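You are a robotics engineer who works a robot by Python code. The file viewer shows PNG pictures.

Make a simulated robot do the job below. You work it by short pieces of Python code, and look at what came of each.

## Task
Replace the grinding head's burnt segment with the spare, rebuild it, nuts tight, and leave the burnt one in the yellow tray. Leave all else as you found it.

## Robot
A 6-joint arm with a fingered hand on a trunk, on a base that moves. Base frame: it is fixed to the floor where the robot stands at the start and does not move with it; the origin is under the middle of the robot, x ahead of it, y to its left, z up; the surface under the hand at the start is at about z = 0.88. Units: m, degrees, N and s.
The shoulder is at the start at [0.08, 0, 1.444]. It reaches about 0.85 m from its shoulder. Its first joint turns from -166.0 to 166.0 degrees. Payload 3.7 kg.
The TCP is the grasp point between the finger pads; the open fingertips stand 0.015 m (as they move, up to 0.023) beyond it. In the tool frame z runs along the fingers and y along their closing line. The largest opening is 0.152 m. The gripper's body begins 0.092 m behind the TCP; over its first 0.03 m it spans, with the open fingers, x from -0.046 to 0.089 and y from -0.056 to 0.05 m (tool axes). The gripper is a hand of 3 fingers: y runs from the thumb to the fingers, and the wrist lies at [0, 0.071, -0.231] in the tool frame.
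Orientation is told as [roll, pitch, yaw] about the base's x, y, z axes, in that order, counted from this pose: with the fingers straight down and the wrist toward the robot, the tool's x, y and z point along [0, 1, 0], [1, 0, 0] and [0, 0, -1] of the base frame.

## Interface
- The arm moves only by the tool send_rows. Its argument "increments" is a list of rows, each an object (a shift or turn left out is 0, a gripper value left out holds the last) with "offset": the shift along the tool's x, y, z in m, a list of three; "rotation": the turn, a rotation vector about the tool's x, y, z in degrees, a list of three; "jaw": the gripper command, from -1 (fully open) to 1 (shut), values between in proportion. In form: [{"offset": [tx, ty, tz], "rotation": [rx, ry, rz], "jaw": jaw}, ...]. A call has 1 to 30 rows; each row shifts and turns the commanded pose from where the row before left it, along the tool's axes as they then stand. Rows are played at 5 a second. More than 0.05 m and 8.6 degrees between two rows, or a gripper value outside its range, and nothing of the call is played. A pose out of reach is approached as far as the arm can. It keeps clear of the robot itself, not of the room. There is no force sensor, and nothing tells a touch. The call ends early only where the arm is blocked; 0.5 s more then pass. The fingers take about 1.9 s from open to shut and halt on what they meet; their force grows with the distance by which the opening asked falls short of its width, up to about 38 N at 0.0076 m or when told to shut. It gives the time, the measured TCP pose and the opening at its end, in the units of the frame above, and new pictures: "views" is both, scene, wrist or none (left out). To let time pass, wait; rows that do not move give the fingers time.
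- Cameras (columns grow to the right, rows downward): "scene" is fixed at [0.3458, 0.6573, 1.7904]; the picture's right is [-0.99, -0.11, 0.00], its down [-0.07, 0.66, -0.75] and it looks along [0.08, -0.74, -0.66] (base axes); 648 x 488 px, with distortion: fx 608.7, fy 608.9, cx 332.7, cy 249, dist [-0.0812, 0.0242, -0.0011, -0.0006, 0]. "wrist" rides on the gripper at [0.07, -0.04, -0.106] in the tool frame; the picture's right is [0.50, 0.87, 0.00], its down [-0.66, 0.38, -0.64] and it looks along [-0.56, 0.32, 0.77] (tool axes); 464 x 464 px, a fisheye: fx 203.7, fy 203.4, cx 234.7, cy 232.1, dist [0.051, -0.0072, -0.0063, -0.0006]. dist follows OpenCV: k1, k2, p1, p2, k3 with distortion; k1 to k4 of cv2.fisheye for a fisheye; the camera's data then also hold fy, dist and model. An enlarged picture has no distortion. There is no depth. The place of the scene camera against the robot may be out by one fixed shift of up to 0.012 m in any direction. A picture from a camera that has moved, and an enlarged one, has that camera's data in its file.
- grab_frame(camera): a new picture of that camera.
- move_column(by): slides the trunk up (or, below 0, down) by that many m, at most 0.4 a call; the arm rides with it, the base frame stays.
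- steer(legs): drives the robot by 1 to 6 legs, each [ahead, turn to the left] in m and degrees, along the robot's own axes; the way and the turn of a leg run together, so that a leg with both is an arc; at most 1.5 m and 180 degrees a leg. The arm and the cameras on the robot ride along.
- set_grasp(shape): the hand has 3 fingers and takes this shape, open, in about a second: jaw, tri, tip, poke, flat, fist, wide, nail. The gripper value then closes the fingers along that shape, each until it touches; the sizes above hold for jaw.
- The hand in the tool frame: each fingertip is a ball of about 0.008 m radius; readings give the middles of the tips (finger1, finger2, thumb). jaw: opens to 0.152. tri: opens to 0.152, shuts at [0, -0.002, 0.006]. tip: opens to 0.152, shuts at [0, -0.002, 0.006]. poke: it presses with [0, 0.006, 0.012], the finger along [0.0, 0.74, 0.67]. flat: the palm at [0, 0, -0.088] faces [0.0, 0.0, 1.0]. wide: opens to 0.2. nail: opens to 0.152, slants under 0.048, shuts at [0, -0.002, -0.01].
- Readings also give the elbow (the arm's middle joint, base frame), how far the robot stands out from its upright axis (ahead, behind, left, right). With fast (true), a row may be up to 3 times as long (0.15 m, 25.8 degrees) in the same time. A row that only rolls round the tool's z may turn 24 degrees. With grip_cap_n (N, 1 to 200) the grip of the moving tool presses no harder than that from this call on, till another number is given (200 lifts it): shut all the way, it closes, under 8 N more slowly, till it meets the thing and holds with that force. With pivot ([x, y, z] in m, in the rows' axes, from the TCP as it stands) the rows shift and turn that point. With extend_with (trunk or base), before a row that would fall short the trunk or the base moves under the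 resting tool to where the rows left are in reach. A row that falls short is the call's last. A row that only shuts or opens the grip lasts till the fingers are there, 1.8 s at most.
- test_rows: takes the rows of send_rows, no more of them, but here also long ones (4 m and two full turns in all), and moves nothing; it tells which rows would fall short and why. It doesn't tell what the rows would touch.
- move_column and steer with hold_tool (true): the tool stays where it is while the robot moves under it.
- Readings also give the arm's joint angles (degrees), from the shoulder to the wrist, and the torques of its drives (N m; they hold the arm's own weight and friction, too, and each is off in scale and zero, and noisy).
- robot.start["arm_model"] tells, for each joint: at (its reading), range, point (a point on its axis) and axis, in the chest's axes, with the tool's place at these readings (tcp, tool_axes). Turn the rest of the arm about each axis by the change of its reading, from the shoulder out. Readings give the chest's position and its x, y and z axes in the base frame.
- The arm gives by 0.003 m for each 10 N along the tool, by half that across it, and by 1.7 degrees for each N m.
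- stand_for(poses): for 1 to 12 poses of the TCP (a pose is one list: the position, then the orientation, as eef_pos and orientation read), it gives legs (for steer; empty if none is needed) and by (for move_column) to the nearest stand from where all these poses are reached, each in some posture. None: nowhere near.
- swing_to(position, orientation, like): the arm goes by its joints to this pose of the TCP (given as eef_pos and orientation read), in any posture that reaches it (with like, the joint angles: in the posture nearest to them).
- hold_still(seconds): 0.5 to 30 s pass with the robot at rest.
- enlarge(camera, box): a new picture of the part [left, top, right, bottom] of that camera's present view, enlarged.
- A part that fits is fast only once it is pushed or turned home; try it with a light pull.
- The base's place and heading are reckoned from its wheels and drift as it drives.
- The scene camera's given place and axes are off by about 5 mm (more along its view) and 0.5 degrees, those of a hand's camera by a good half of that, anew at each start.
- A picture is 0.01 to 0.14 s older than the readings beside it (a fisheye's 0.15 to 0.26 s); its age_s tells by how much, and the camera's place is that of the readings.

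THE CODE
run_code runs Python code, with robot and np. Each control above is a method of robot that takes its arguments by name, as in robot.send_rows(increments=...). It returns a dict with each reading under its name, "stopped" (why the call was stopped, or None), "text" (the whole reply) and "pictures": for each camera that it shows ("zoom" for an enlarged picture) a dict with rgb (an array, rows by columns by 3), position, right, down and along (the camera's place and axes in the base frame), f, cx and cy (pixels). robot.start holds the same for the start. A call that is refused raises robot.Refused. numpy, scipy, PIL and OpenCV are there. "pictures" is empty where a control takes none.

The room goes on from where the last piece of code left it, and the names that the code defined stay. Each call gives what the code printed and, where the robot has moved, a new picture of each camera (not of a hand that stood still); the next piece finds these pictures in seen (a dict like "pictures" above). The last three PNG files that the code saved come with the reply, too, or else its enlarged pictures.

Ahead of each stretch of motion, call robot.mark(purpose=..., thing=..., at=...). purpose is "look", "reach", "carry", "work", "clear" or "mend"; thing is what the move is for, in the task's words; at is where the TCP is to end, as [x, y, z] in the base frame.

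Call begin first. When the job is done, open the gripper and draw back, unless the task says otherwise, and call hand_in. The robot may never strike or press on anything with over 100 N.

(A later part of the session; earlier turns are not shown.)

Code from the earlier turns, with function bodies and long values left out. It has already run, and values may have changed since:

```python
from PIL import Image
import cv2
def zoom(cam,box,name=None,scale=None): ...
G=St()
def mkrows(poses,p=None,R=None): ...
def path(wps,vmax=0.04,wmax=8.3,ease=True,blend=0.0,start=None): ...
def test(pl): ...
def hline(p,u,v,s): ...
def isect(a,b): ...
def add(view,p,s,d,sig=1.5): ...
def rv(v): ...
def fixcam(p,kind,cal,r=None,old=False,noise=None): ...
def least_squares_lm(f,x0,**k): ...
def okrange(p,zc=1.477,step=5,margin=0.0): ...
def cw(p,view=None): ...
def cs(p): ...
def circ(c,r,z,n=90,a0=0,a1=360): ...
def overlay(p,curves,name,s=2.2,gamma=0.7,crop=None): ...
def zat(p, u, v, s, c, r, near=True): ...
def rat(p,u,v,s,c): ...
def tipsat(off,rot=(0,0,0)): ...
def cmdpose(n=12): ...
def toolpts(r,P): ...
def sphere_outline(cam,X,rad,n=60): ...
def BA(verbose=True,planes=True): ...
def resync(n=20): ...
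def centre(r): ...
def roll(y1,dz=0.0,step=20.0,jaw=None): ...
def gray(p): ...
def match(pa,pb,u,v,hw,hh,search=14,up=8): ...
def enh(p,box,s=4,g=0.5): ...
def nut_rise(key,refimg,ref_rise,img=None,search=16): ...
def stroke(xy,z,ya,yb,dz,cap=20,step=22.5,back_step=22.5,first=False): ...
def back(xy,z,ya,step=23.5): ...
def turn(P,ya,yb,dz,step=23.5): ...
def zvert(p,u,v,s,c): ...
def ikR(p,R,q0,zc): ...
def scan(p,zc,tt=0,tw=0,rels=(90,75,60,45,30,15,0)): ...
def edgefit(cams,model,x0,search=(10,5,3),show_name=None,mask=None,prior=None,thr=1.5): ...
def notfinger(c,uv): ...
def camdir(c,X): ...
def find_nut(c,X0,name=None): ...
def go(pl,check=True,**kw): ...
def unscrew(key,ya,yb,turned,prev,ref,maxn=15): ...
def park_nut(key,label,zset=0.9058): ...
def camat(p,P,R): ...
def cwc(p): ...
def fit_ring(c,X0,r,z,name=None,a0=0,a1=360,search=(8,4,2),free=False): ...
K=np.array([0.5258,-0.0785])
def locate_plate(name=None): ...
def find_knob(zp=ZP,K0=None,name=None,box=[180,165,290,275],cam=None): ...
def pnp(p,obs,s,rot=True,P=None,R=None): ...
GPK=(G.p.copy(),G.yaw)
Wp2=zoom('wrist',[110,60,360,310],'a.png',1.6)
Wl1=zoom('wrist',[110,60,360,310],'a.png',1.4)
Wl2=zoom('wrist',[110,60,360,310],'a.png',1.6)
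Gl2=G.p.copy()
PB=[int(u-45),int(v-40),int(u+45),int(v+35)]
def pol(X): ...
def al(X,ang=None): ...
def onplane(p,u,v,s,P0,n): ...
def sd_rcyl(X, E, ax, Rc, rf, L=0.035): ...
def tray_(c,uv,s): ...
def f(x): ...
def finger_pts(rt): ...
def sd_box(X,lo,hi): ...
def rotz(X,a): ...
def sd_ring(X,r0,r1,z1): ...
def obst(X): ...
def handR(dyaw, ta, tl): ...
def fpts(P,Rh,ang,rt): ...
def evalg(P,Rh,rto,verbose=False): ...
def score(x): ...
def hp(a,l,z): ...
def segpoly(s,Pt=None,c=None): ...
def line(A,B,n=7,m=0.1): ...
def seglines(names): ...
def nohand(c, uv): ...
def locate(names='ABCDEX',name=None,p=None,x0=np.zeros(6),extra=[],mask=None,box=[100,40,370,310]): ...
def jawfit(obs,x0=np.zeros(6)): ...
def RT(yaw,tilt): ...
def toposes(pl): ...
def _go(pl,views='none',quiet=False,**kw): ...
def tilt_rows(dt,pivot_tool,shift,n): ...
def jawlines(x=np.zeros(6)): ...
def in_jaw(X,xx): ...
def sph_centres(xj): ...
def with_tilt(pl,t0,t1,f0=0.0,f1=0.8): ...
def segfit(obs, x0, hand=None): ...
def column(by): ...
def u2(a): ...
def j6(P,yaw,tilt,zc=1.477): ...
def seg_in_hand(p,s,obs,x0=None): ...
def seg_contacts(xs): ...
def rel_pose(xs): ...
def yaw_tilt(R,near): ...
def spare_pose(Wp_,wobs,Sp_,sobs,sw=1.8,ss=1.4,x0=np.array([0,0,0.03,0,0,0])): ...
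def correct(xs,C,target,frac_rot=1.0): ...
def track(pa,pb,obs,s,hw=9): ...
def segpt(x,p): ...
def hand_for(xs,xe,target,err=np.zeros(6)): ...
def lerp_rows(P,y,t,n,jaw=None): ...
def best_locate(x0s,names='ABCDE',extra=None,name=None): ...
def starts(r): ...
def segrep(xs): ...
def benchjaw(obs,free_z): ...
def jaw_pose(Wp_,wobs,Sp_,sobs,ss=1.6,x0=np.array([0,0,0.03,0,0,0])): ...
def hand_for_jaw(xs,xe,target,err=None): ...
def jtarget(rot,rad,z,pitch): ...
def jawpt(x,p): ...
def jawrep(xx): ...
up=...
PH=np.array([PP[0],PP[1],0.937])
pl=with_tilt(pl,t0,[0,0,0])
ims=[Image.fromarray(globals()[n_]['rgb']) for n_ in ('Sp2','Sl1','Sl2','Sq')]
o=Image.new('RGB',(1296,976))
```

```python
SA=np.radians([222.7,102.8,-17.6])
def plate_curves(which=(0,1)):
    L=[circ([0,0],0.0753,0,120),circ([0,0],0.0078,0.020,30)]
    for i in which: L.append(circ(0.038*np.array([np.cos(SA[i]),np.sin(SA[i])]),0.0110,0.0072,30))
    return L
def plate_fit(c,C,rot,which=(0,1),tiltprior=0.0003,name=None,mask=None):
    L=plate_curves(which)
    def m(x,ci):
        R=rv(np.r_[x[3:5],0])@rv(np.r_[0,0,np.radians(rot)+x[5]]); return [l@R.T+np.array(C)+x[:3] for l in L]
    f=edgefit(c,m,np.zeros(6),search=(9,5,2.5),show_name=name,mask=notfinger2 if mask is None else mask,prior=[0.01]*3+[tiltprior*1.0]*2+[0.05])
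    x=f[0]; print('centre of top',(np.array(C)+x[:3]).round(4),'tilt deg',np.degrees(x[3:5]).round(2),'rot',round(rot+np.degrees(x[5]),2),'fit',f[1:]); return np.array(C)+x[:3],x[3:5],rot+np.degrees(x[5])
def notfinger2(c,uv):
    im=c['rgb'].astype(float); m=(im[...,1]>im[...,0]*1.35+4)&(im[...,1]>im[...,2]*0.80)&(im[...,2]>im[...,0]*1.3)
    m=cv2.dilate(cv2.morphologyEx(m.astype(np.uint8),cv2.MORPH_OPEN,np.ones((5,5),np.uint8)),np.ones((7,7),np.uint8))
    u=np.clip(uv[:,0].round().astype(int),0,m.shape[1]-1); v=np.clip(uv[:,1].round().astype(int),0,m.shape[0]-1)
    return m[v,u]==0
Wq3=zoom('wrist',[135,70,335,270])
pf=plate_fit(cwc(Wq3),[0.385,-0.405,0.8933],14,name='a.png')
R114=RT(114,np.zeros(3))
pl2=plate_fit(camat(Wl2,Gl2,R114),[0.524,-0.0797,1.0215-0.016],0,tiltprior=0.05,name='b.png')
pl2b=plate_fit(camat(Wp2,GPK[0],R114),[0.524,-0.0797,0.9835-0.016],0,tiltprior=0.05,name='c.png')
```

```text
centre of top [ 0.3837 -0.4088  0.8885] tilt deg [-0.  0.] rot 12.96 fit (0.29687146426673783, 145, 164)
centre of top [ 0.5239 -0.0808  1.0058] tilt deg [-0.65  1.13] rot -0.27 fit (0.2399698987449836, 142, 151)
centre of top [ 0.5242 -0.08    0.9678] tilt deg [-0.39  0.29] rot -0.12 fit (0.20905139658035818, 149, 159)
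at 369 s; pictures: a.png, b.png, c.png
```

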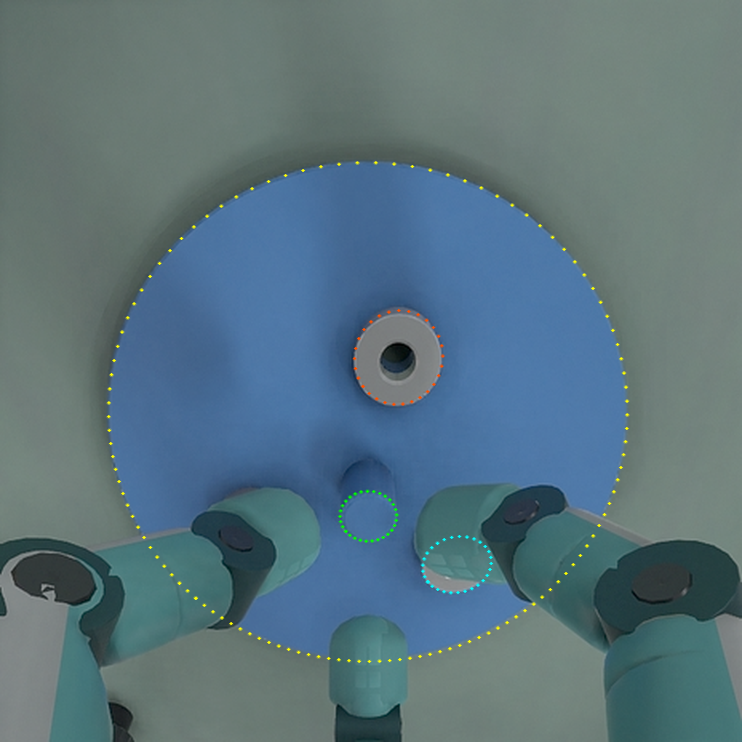

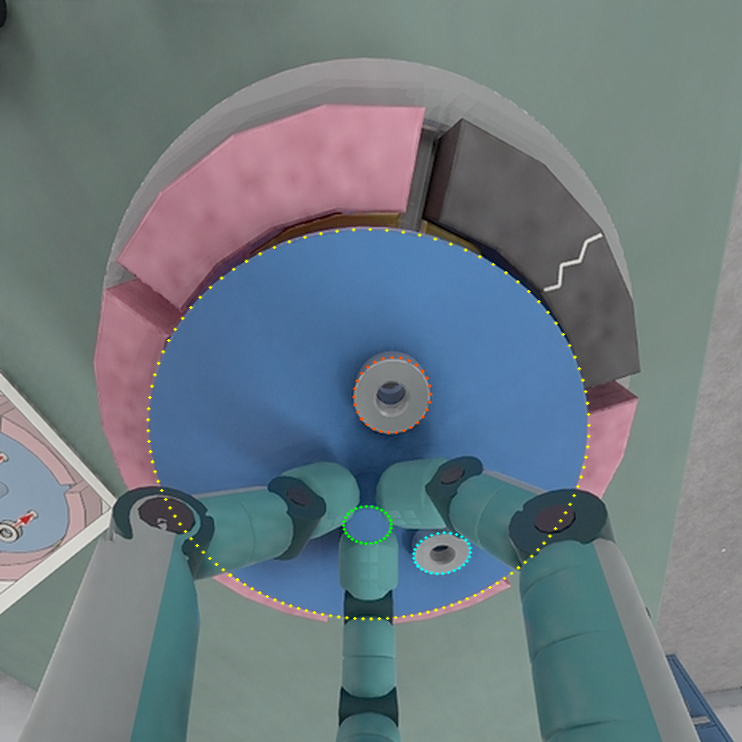

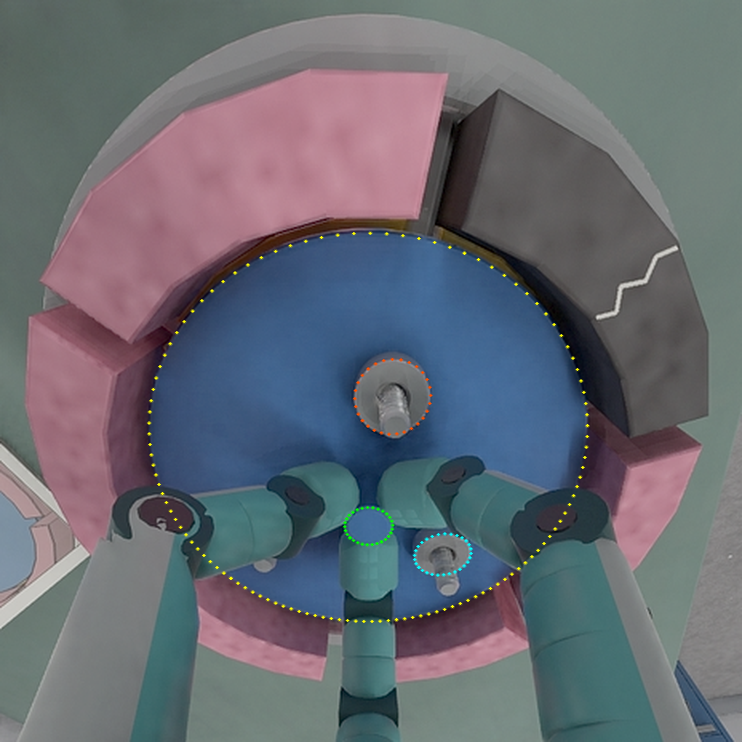

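```python
PG=np.array([0.3838,-0.4080,0.9055])
robot.mark(purpose='reach',thing='blue plate',at=[float(v) for v in PG])
r=go(path([(PG,127.2,None)],vmax=0.009))
Wq4=zoom('wrist',[135,90,335,290])
pf=plate_fit(cwc(Wq4),pf[0],pf[2],name='a.png'); print(pf[0]-G.p)
```

```text
t 370.3 pos [0.3857, -0.4088, 0.9048] ori [0.2, -0.2, 127.5] gap 0.028 stopped None
  tips [[0.0193, 0.011, 0.0063], [-0.0192, 0.0116, 0.0063], [0.0003, -0.0221, 0.0067]] q [-59.3, -14.3, 0.0, 111.5, -28.5, -69.0, -132.5] tq [0.33, 2.85, -0.04, 5.14, -0.36, 0.44, 0.0] chest [0.1005, -0.2468, 1.4773]
  err mm [ 1.9 -0.8 -0.7]
centre of top [ 0.3841 -0.4058  0.89  ] tilt deg [-0.  0.] rot 12.68 fit (0.29679316526815647, 160, 178)
[ 0.0003  0.0022 -0.0155]
at 370 s; pictures: scene, wrist, a.png
```

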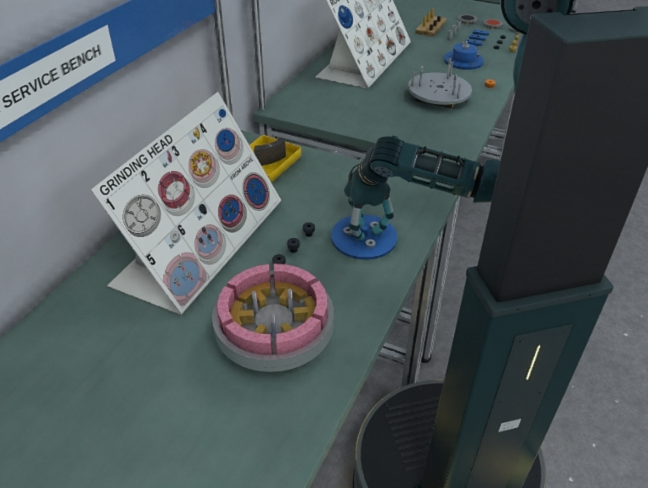

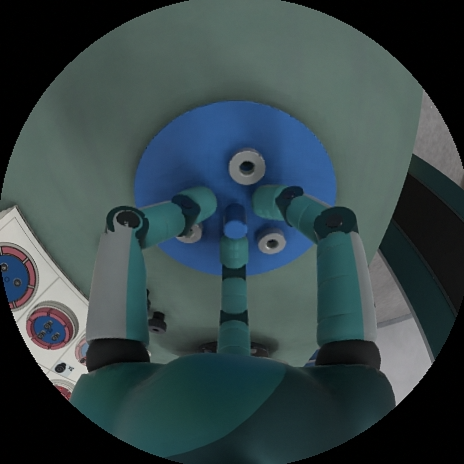

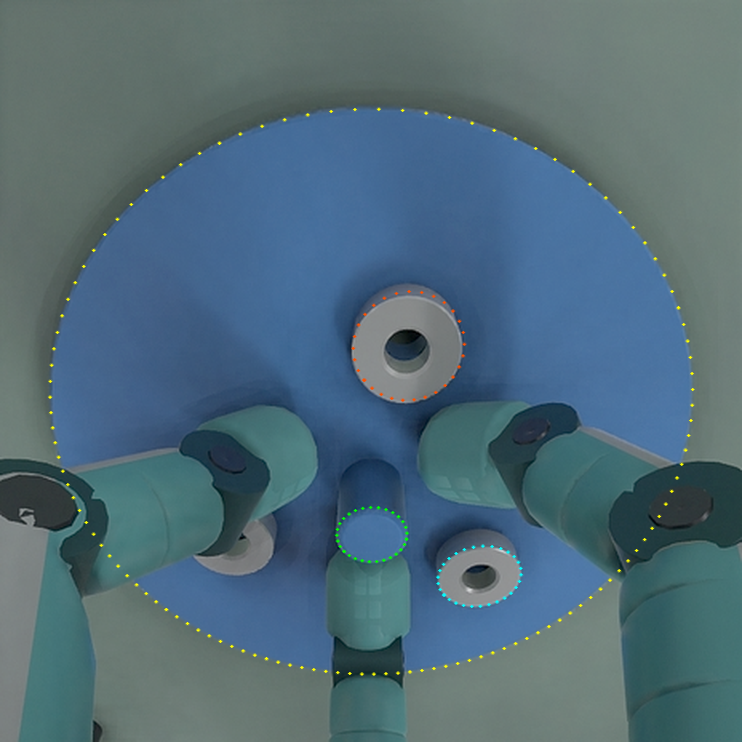

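```python
Sq3=zoom('scene',PB)
PG=G.p+[0.0001,0.0024,0]
r=go([(PG,126.9,G.jaw),(PG,126.9,G.jaw),(PG,126.9,1.0)],grip_cap_n=25)
robot.mark(purpose='carry',thing='blue plate with spacers',at=[0.5240,-0.0797,0.9835])
r=go([(PG+[0,0,z],126.9,1.0) for z in (0.002,0.006,0.012,0.020)])
Wq5=zoom('wrist',[135,90,335,290]); Wq6=zoom('wrist',[190,140,300,265],'b.png',2.0); Sq5=zoom('scene',PB,'c.png',1.4)
pf=plate_fit(cwc(Wq5),G.p+[0,0,-0.0157],12.7,tiltprior=0.05,name='a.png'); print(pf[0]-G.p)
```

```text
t 371.6 pos [0.3844, -0.4054, 0.9054] ori [0.0, -0.2, 127.0] gap 0.0152 stopped None
  tips [[0.0138, 0.0076, 0.0063], [-0.0155, 0.0092, 0.0056], [0.0004, -0.0146, 0.0057]] q [-60.1, -14.2, 0.0, 111.4, -29.1, -69.4, -131.2] tq [1.15, 2.24, -0.26, 3.58, -0.6, -0.05, -0.14] chest [0.1005, -0.2462, 1.4774]
  err mm [ 0.5  0.2 -0.1]
t 372.8 pos [0.3833, -0.406, 0.9241] ori [0.1, -0.4, 127.0] gap 0.0167 stopped None
  tips [[0.0091, 0.0051, 0.004], [-0.0135, 0.0081, 0.0054], [-0.0001, -0.0131, 0.0042]] q [-60.2, -14.3, 0.0, 115.7, -28.5, -73.4, -133.4] tq [0.15, 3.31, -0.62, 6.82, -0.59, 0.48, 0.0] chest [0.1022, -0.2466, 1.4772]
  err mm [-0.6 -0.4 -1.4]
centre of top [ 0.3861 -0.4058  0.9134] tilt deg [-1.01  1.63] rot 13.23 fit (0.28214160297619084, 131, 158)
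[ 0.0022 -0.0002 -0.0121]
at 373 s; pictures: scene, wrist, b.png, c.png, a.png
```

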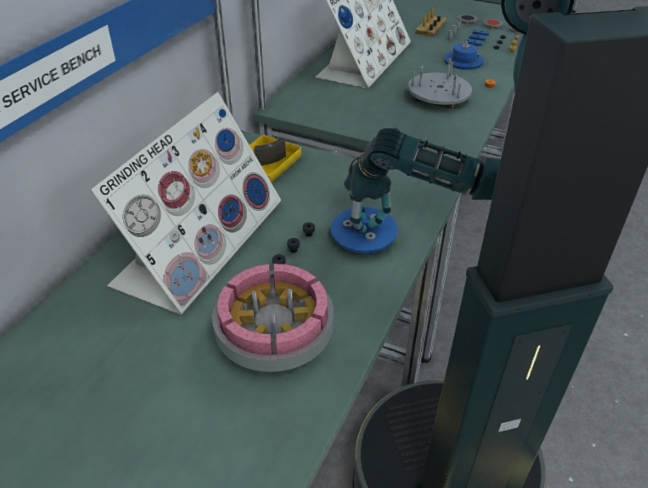

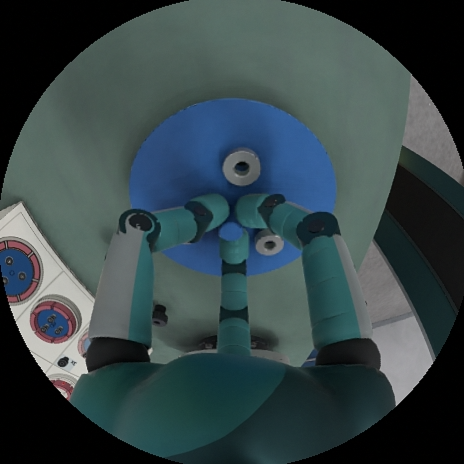

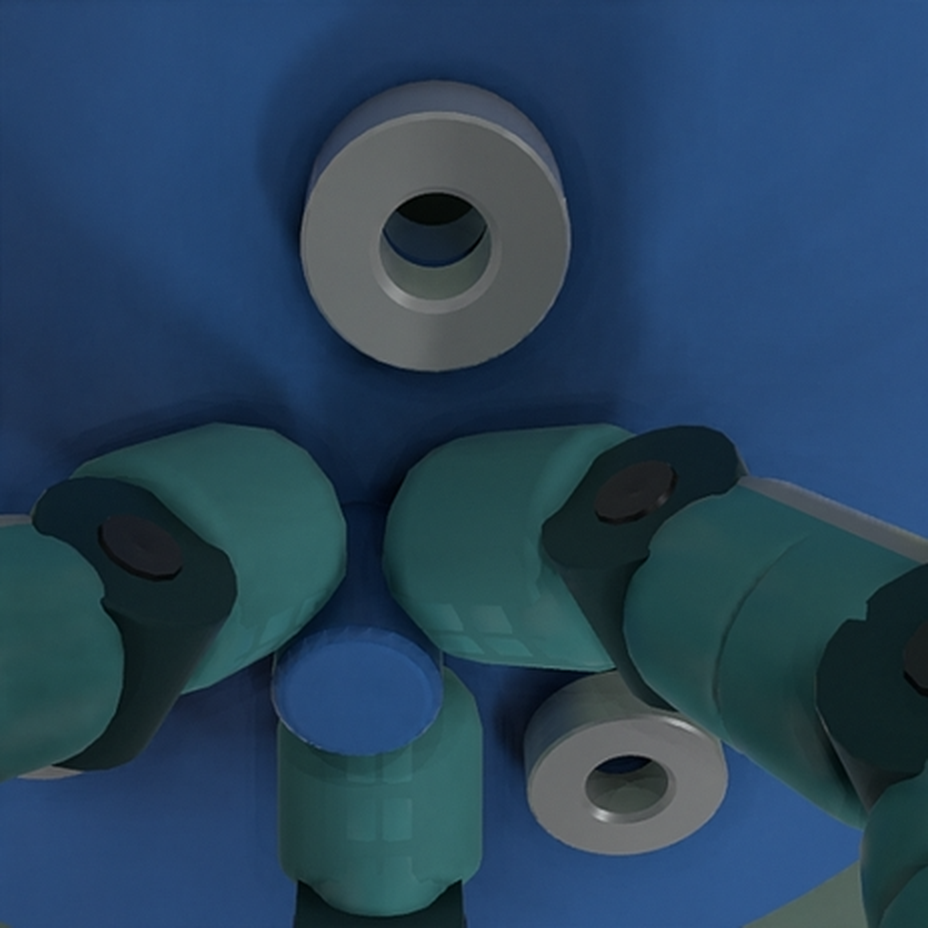

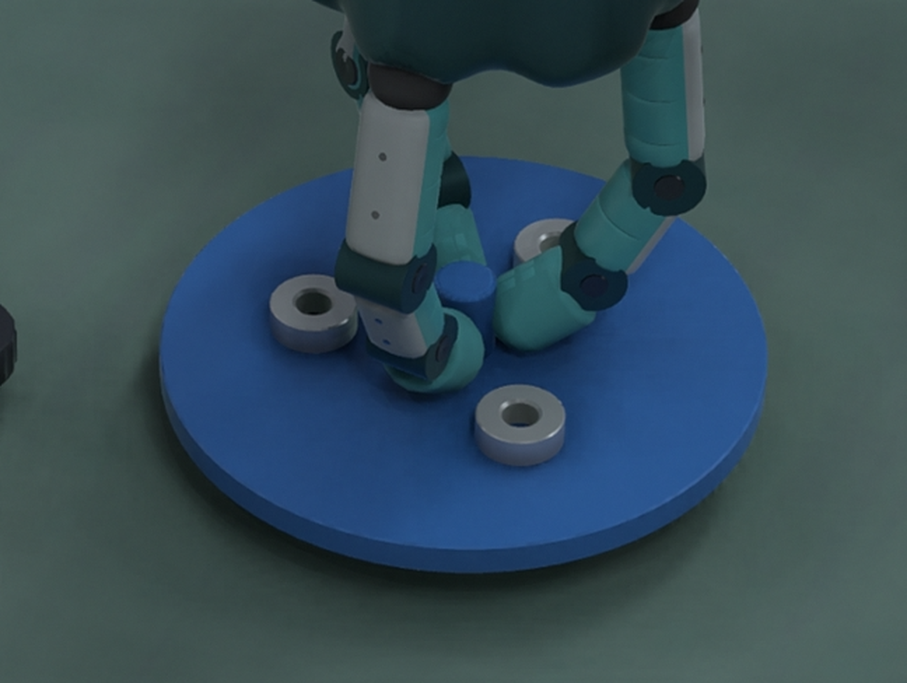

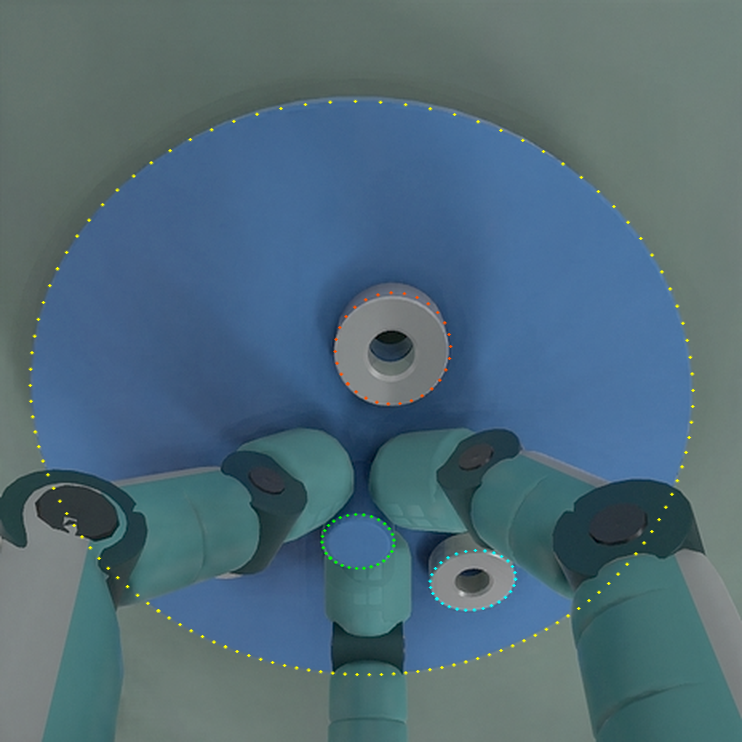

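```python
PHP=np.array([0.5218,-0.0798,1.0205])
pl=path([(np.array([0.400,-0.365,0.985]),126,None),(np.array([0.440,-0.275,1.028]),124,None),(np.array([0.515,-0.097,1.029]),117,None),(PHP,113.6,None)],vmax=0.028,blend=1.0)
print(np.array([np.r_[q[0],q[1]] for q in pl]))
r=go(pl)
Wv1=zoom('wrist',[100,40,370,310]); 
x=best_locate(starts(r)+[np.r_[0.0017,0.0015,0,0,0,0]],extra=[],name='a.png'); xj=x.copy()
Wv2=zoom('wrist',[135,90,335,290])
pf=plate_fit(camat(Wv2,G.p+xj[:3],rv(xj[3:])@G.R),G.p+xj[:3]+[0.002,-0.0007,-0.0121],0,tiltprior=0.05)
Wv3=zoom('wrist',[190,140,300,265],'b.png',2.0); Sv1=zoom('scene',[225,250,325,325],'c.png',1.6)
```

```text
[[  0.3869  -0.3981   0.9365 126.734 ]
 [  0.3928  -0.3831   0.9584 126.402 ]
 [  0.3996  -0.3667   0.9782 126.0365]
 [  0.4081  -0.3468   0.9933 125.5955]
 [  0.4181  -0.3242   1.0045 125.0935]
 [  0.4283  -0.3014   1.0154 124.5868]
 [  0.4385  -0.2781   1.024  123.9766]
 [  0.4489  -0.2538   1.0279 123.1592]
 [  0.4595  -0.2288   1.0283 122.1825]
 [  0.47    -0.2037   1.0284 121.1958]
 [  0.4806  -0.1786   1.0285 120.2091]
 [  0.4912  -0.1535   1.0287 119.2224]
 [  0.5018  -0.1284   1.0288 118.2357]
 [  0.5121  -0.1037   1.0271 116.6583]
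 [  0.5191  -0.0867   1.0239 114.9643]
 [  0.5218  -0.0798   1.0205 113.6   ]]
t 376.5 pos [0.5236, -0.0783, 1.0196] ori [0.3, 0.1, 113.8] gap 0.0166 stopped None
  tips [[0.0077, 0.0054, 0.0032], [-0.0135, 0.0081, 0.0054], [-0.0001, -0.0131, 0.0042]] q [-108.0, 33.2, 0.0, 73.3, -42.1, -113.2, -88.7] tq [0.44, 15.23, 0.36, 5.52, -0.91, -0.15, 0.02] chest [0.1015, -0.247, 1.4772]
  err mm [ 1.8  1.5 -0.9]
true-cmd mm [ 1.0497  0.5785 -0.0791] deg [ 0.12   -0.7292  0.3468] fit 0.28 133 154  TCP(a,l,z) [0.003  0.0001 1.0204]
centre of top [ 0.5255 -0.0799  1.0083] tilt deg [-1.11  1.63] rot 1.24 fit (0.36159128010639763, 136, 157)
at 376 s; pictures: scene, wrist, a.png, b.png, c.png
```

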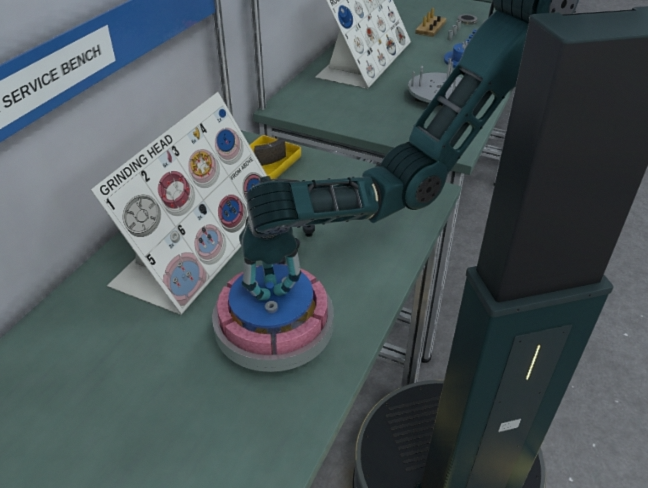

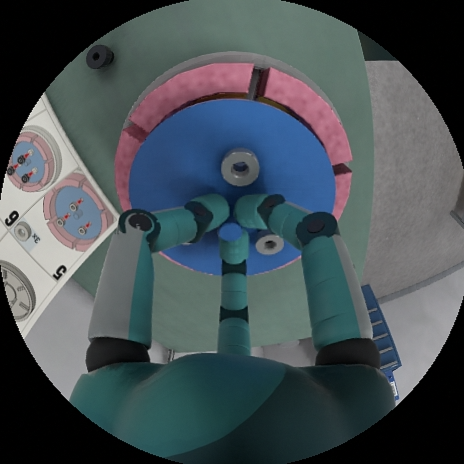

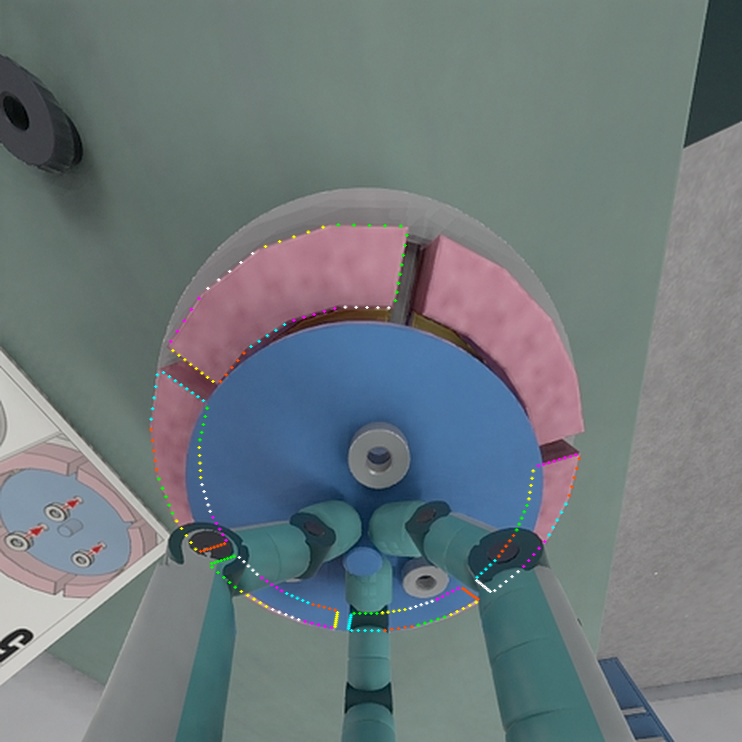

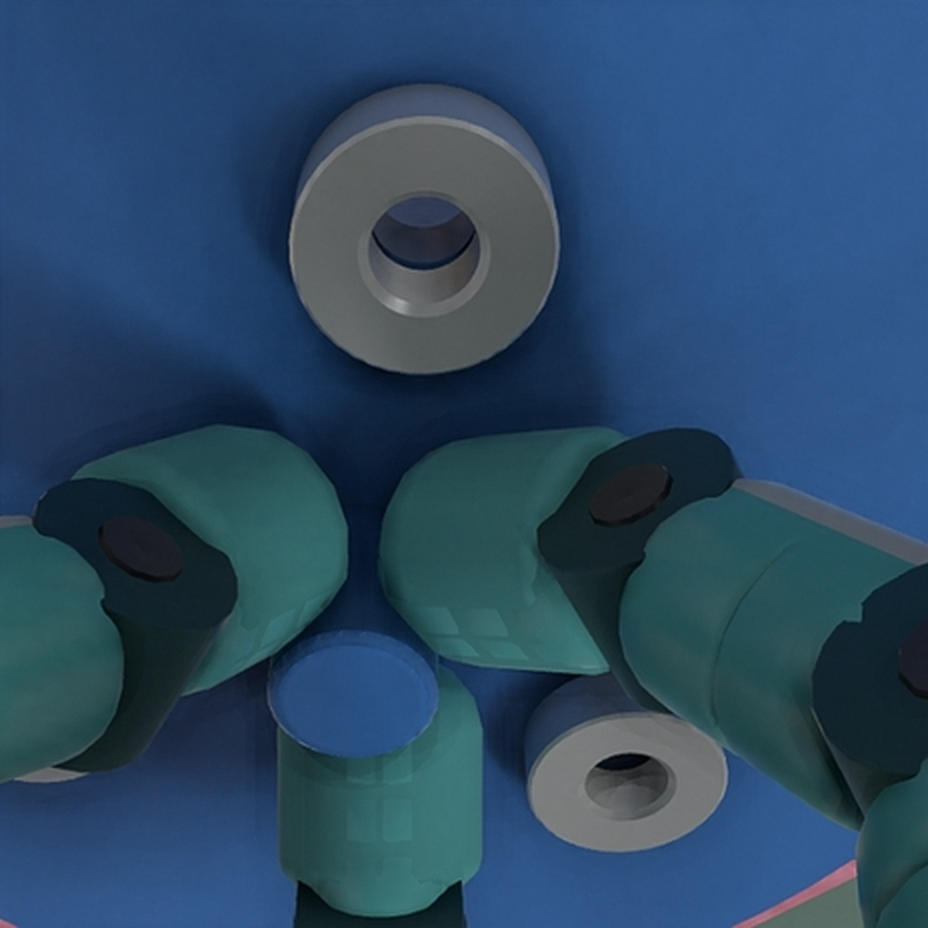

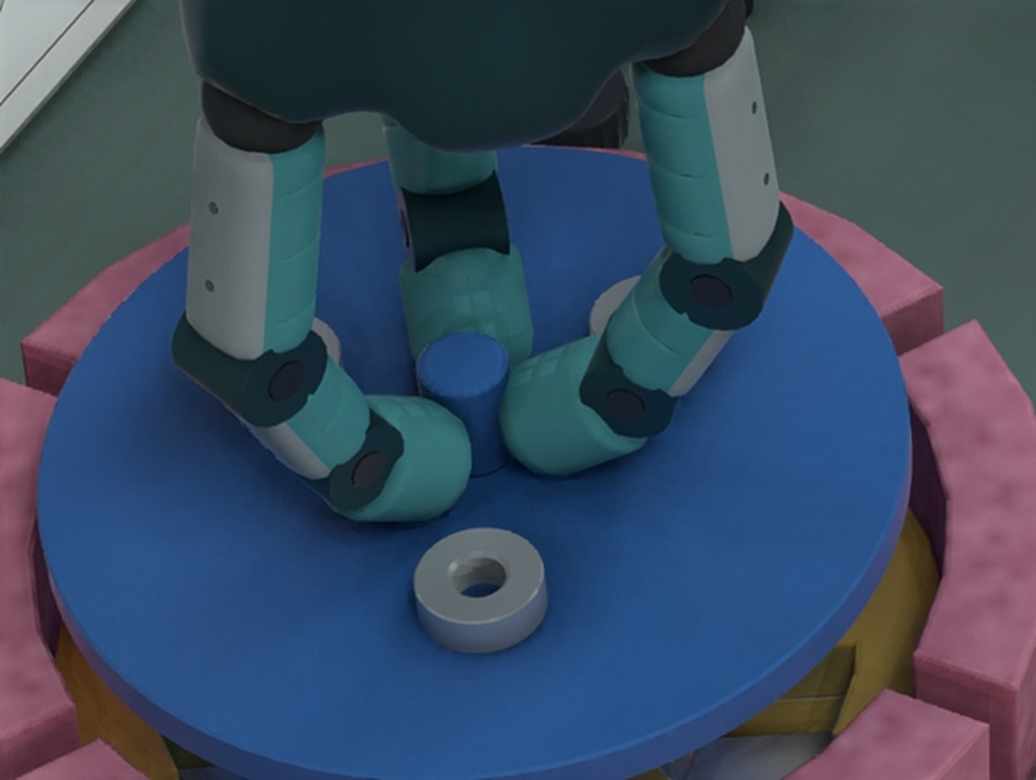

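```python
def blue_mask(c):
    im=c['rgb'].astype(float); m=(im[...,2]>im[...,0]*1.6)&(im[...,2]>im[...,1]*1.25)
    m=cv2.morphologyEx(m.astype(np.uint8),cv2.MORPH_OPEN,np.ones((5,5),np.uint8))
    pts=cv2.findNonZero(m); h=cv2.convexHull(pts); o=np.zeros_like(m); cv2.fillConvexPoly(o,h,1); return cv2.dilate(o,np.ones((7,7),np.uint8))
def plate_vs_head(p,Pc,Rc,x0,off,name=None,names='ABCDE'):
    c=camat(p,Pc,Rc); bm=blue_mask(c)
    def mk(c,uv):
        u=np.clip(uv[:,0].round().astype(int),0,463); v=np.clip(uv[:,1].round().astype(int),0,463)
        return (bm[v,u]==0)&notfinger2(c,uv)
    L=seglines(names); n=np.cumsum([len(l) for l in L])[:-1]; A=np.vstack(L)
    m=lambda x,ci: np.split((A-Pc-x[:3])@rv(x[3:])+Pc,n)
    f=edgefit(c,m,x0,search=(6,4,2.5),mask=mk,show_name=name,prior=[0.01]*3+[0.004]*3); x=f[0]
    print('hand true-cmd',(x[:3]*1000).round(2),np.degrees(x[3:]).round(2),f[1:])
    q=plate_fit(camat(p,Pc+x[:3],rv(x[3:])@Rc),Pc+x[:3]+off,0,tiltprior=0.05)
    print('   plate centre - K mm',((q[0][:2]-K[:2])*1000).round(2))
    return x,q
BOXP=[100,40,370,310]
print(Wv1['f'],Wp2['f'])
a1=plate_vs_head(Wp2,GPK[0],R114,np.r_[0.001,0.001,0,0,0,0],[0,0,-0.0157])
a2=plate_vs_head(Wl1,GPK[0]+[0,0,0.014],R114,np.r_[0.001,0.001,0,0,0,0],[0,0,-0.0157])
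a3=plate_vs_head(Wl2,Gl2,R114,np.r_[0.001,0.001,0,0,0,0],[0,0,-0.0157])
Wv4=zoom('wrist',[105,50,365,310])
a4=plate_vs_head(Wv4,G.p,G.R,xj,[0.002,-0.0007,-0.0121],name='a.png')
a5=plate_vs_head(Wv1,G.p,G.R,xj,[0.002,-0.0007,-0.0121])
```

```text
200.1 249.3
hand true-cmd [ 1.36  0.63 -0.31] [ 0.04 -0.01  0.07] (0.26127457676961247, 155, 164)
centre of top [ 0.5256 -0.0794  0.9675] tilt deg [-0.33  0.27] rot -0.07 fit (0.2026882983156618, 150, 160)
   plate centre - K mm [-0.24 -0.91]
hand true-cmd [ 1.56  0.96 -1.03] [0.05 0.07 0.05] (0.24833915008554353, 151, 158)
centre of top [ 0.5255 -0.0794  0.9807] tilt deg [-0.56  1.22] rot 0.07 fit (0.18241258560798937, 148, 153)
   plate centre - K mm [-0.29 -0.9 ]
hand true-cmd [ 1.31  1.43 -3.12] [-0.14  0.04  0.19] (0.16638265076970768, 102, 109)
centre of top [ 0.5252 -0.0794  1.0027] tilt deg [-0.82  1.19] rot -0.11 fit (0.23429305516061497, 141, 151)
   plate centre - K mm [-0.59 -0.89]
hand true-cmd [ 1.74  1.05 -1.02] [-0.69  0.18  0.31] (0.21429670444763577, 94, 98)
centre of top [ 0.526  -0.0797  1.0073] tilt deg [-2.02  2.63] rot 1.15 fit (0.28491482612686003, 143, 157)
   plate centre - K mm [ 0.22 -1.23]
hand true-cmd [ 1.49  1.13 -0.93] [-0.7   0.02  0.34] (0.16491655639703398, 91, 95)
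centre of top [ 0.5258 -0.0797  1.0074] tilt deg [-2.05  2.5 ] rot 1.24 fit (0.22584595402695484, 140, 155)
   plate centre - K mm [-0.02 -1.16]
at 376 s; pictures: a.png
```

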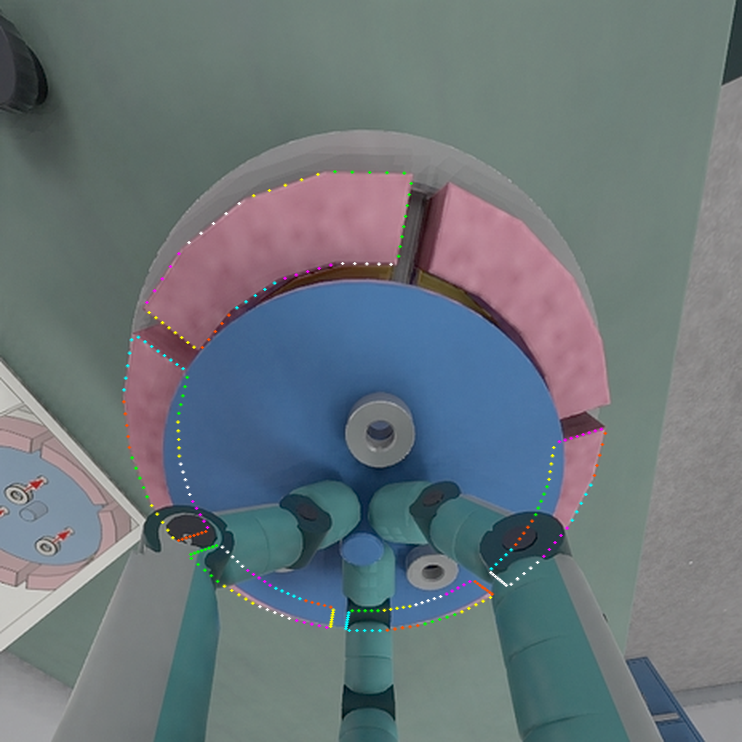

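```python
PREF=np.array([0.5256,-0.0794]); TB_=np.radians([-0.33,0.27])
def hand_for_plate(a,ztop,frac=1.0):
    xe,(C,tl,rot)=a; Pt=G.p+xe[:3]; Rt=rv(xe[3:])@G.R
    D=rv(np.r_[0,0,-np.radians(rot+0.07)])@rv(np.r_[-(tl-TB_)*frac,0])
    P=np.r_[PREF,ztop]+D@(Pt-C)-xe[:3]; y,t=yaw_tilt(rv(xe[3:]).T@D@Rt,G.yaw); return P,y,t
P,y,t=hand_for_plate(a5,1.0035,0.9); print(P,y,t,j6(P,y,t)[0])
pl=lerp_rows(P,y,t,3); print(robot.test_rows(increments=mkrows(toposes(pl)))['text'])
```

```text
[ 0.5212 -0.0798  1.0165] 112.27776168935986 [-0.6051 -2.4501  0.0129] [-108.0488   30.9481    0.       76.5665  -41.7891 -112.8862  -86.1841]
every row is in reach
fingertips at the last pose, as now bent (base frame): [[0.512, -0.078, 1.012], [0.532, -0.067, 1.012], [0.527, -0.091, 1.012]]
at 376 s; pictures: scene, wrist
```

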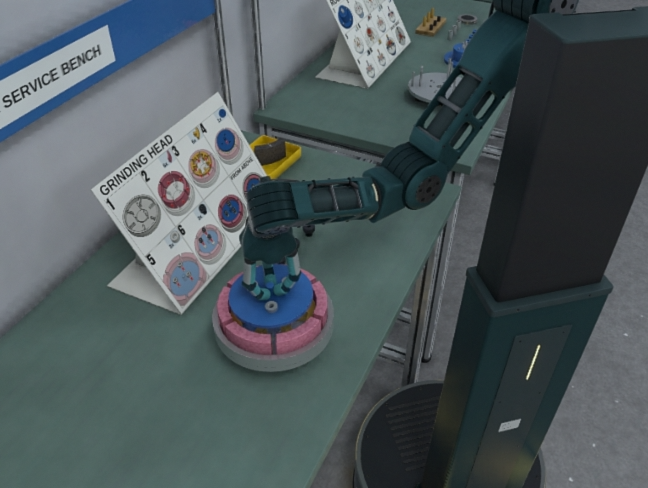

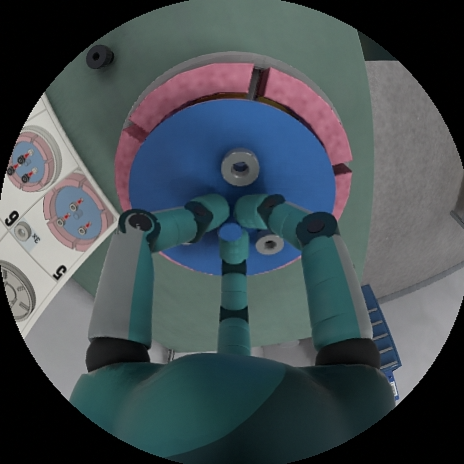

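```python
r=go(pl)
def plate_now(a,name=None):
    p=zoom('wrist',[105,50,365,310]); return plate_vs_head(p,G.p,G.R,a[0],[0.002,-0.0007,-0.0121],name=name)
a6=plate_now(a5); a6=plate_now(a6)
Wv5=zoom('wrist',[190,140,300,265],'b.png',1.6); Sv2=zoom('scene',[225,250,325,325],'c.png',1.3)
```

```text
t 377.6 pos [0.5219, -0.0788, 1.0146] ori [-2.3, -0.5, 112.4] gap 0.0166 stopped None
  tips [[0.0077, 0.0054, 0.0032], [-0.0135, 0.0081, 0.0054], [-0.0001, -0.0131, 0.0042]] q [-108.1, 31.0, 0.0, 76.1, -41.6, -112.6, -86.0] tq [0.61, 15.77, 0.13, 5.21, -0.91, 0.06, -0.03] chest [0.1012, -0.2471, 1.4772]
  err mm [ 0.6927  0.9992 -1.9021]
hand true-cmd [ 1.4  3.  -2.2] [-0.63 -0.02  0.29] (0.18759426458388168, 98, 105)
centre of top [ 0.5255 -0.0776  1.0022] tilt deg [-0.51  0.64] rot -0.13 fit (0.24095194591335278, 145, 157)
   plate centre - K mm [-0.32  0.93]
hand true-cmd [ 1.39  3.04 -2.18] [-0.61 -0.04  0.27] (0.24457725977717146, 98, 104)
centre of top [ 0.5255 -0.0775  1.0022] tilt deg [-0.48  0.63] rot -0.17 fit (0.24468739980491566, 145, 157)
   plate centre - K mm [-0.33  0.97]
at 378 s; pictures: scene, wrist, b.png, c.png
```

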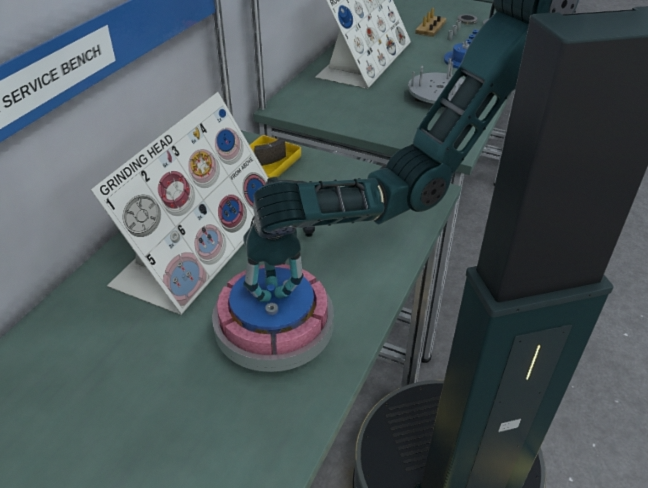

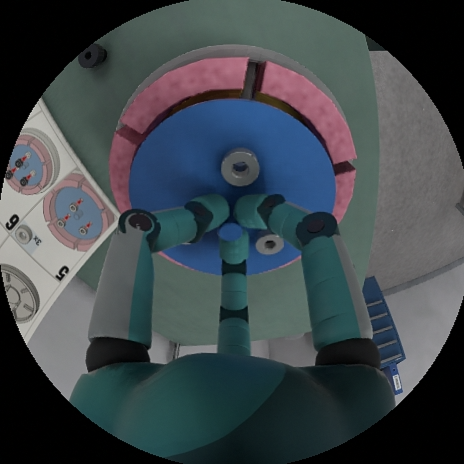

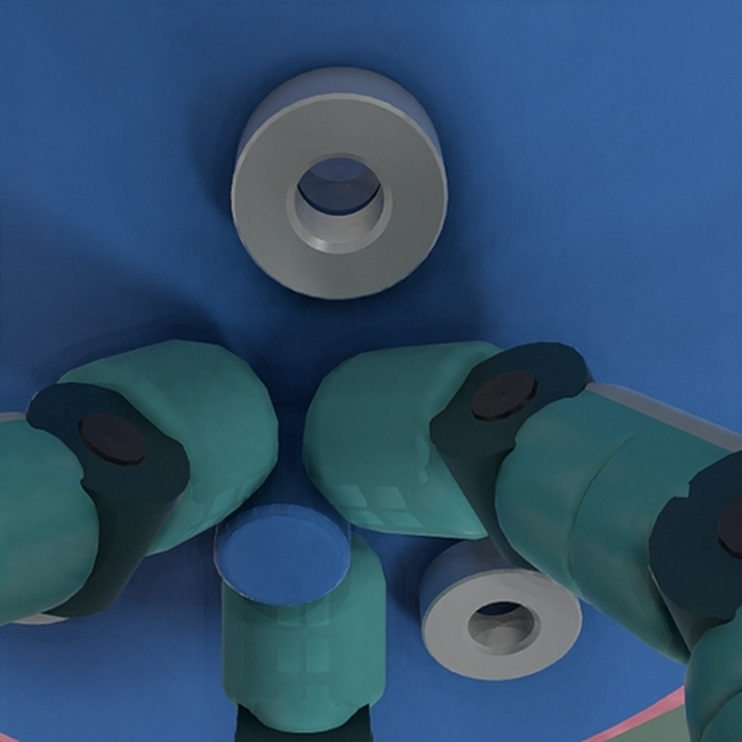

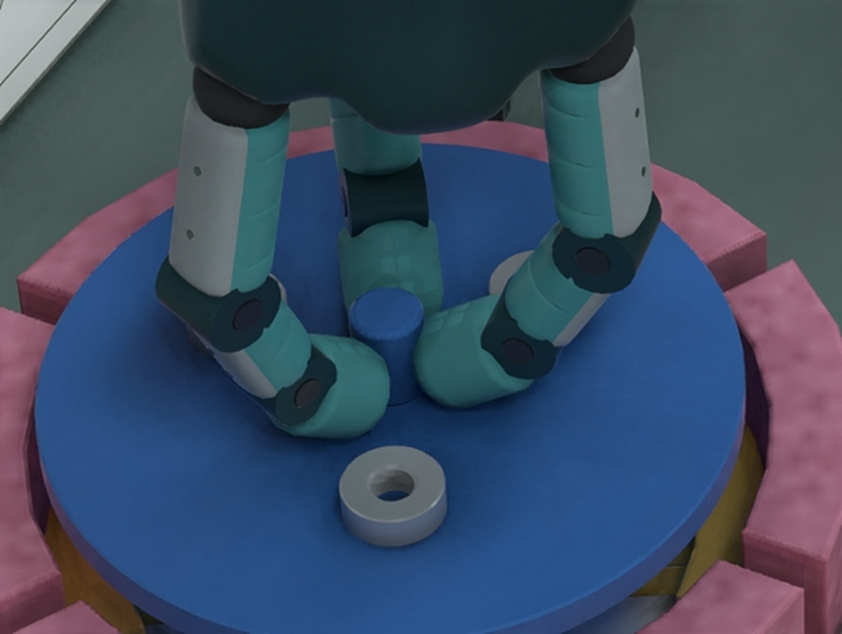

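```python
P=G.p+[0.0001,-0.0018,0]
r=go([(P,G.yaw,None)])
a7=plate_now(a6); a7=plate_now(a7)
```

```text
t 378.3 pos [0.5221, -0.0813, 1.0157] ori [-2.3, -0.6, 112.4] gap 0.0166 stopped None
  tips [[0.0077, 0.0054, 0.0032], [-0.0135, 0.0081, 0.0054], [-0.0001, -0.0131, 0.0042]] q [-107.9, 30.8, 0.0, 76.5, -41.7, -112.7, -86.3] tq [0.16, 15.11, -0.43, 4.84, -0.8, 0.05, 0.08] chest [0.1013, -0.2473, 1.4772]
  err mm [ 0.7927  0.2992 -0.8021]
hand true-cmd [ 1.93  3.61 -2.05] [-0.54 -0.14  0.26] (0.23341229176049533, 97, 102)
centre of top [ 0.5262 -0.0787  1.0024] tilt deg [-0.3   0.38] rot -0.13 fit (0.2589524599063039, 142, 156)
   plate centre - K mm [ 0.38 -0.23]
hand true-cmd [ 1.93  3.55 -2.02] [-0.48 -0.18  0.24] (0.24284514060562493, 98, 103)
centre of top [ 0.5262 -0.0788  1.0025] tilt deg [-0.24  0.32] rot -0.12 fit (0.2500581659056352, 143, 156)
   plate centre - K mm [ 0.38 -0.27]
at 378 s; pictures: scene, wrist, 753_zoom.png, 754_zoom.png
```

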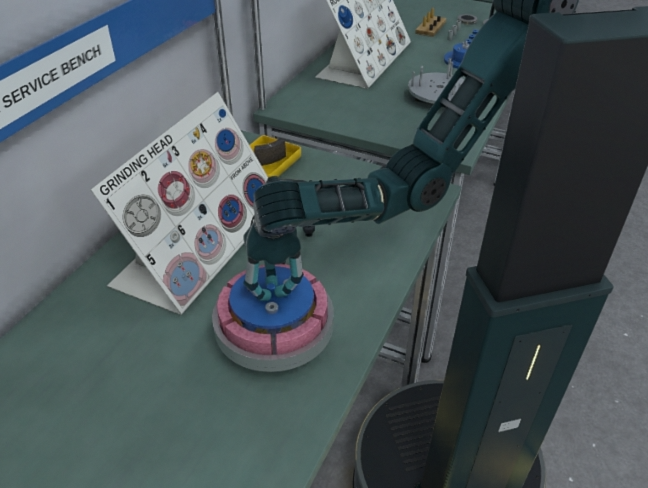

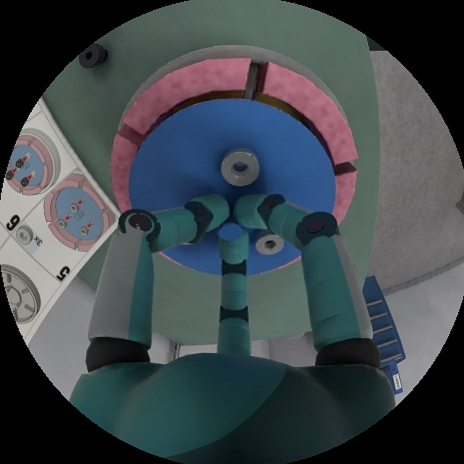

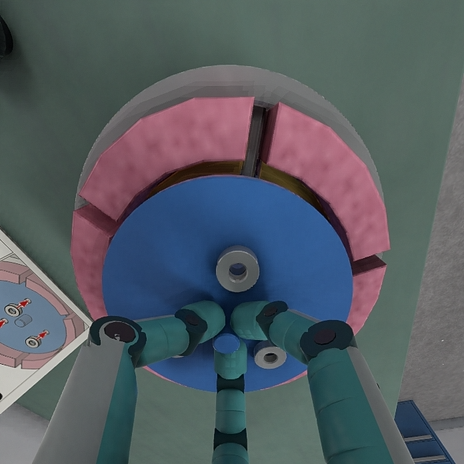

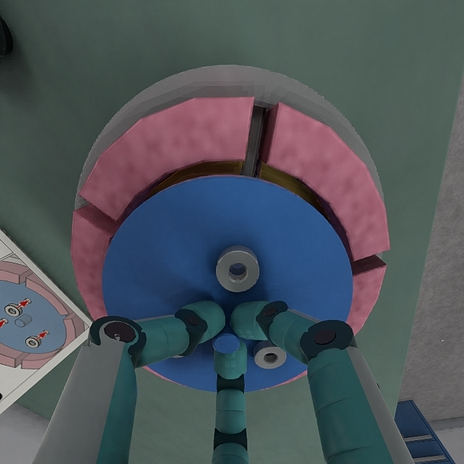

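```python
p0=G.p.copy(); d=np.array([-0.0005,-0.0003,0])
r=go([(p0+d+[0,0,-z],G.yaw,None) for z in (0.001,0.003,0.005,0.007)])
a8=plate_now(a7); a8=plate_now(a8)
Wv6=zoom('wrist',[190,140,300,265],'b.png',1.6); Sv3=zoom('scene',[225,250,325,325],'c.png',1.3)
```

```text
t 379.6 pos [0.5217, -0.0811, 1.0077] ori [-2.3, -0.6, 112.4] gap 0.0162 stopped None
  tips [[0.0077, 0.0054, 0.0032], [-0.0135, 0.0081, 0.0054], [-0.0001, -0.0131, 0.0042]] q [-107.9, 30.3, 0.0, 75.9, -41.3, -111.8, -85.5] tq [0.43, 13.75, 0.18, 4.64, -1.12, -0.44, -0.03] chest [0.1016, -0.2465, 1.4772]
  err mm [ 0.8927  0.7992 -1.8021]
hand true-cmd [ 1.33  2.68 -1.61] [-0.44 -0.15  0.26] (0.20053029708731768, 111, 114)
centre of top [ 0.5251 -0.0798  0.9959] tilt deg [0.28 0.41] rot 0.06 fit (0.25229533683402783, 146, 157)
   plate centre - K mm [-0.71 -1.29]
hand true-cmd [ 1.32  2.65 -1.6 ] [-0.41 -0.15  0.28] (0.239147732819676, 111, 114)
centre of top [ 0.5251 -0.0798  0.9959] tilt deg [0.28 0.37] rot 0.04 fit (0.24043515243893224, 146, 157)
   plate centre - K mm [-0.72 -1.31]
at 380 s; pictures: scene, wrist, b.png, c.png
```

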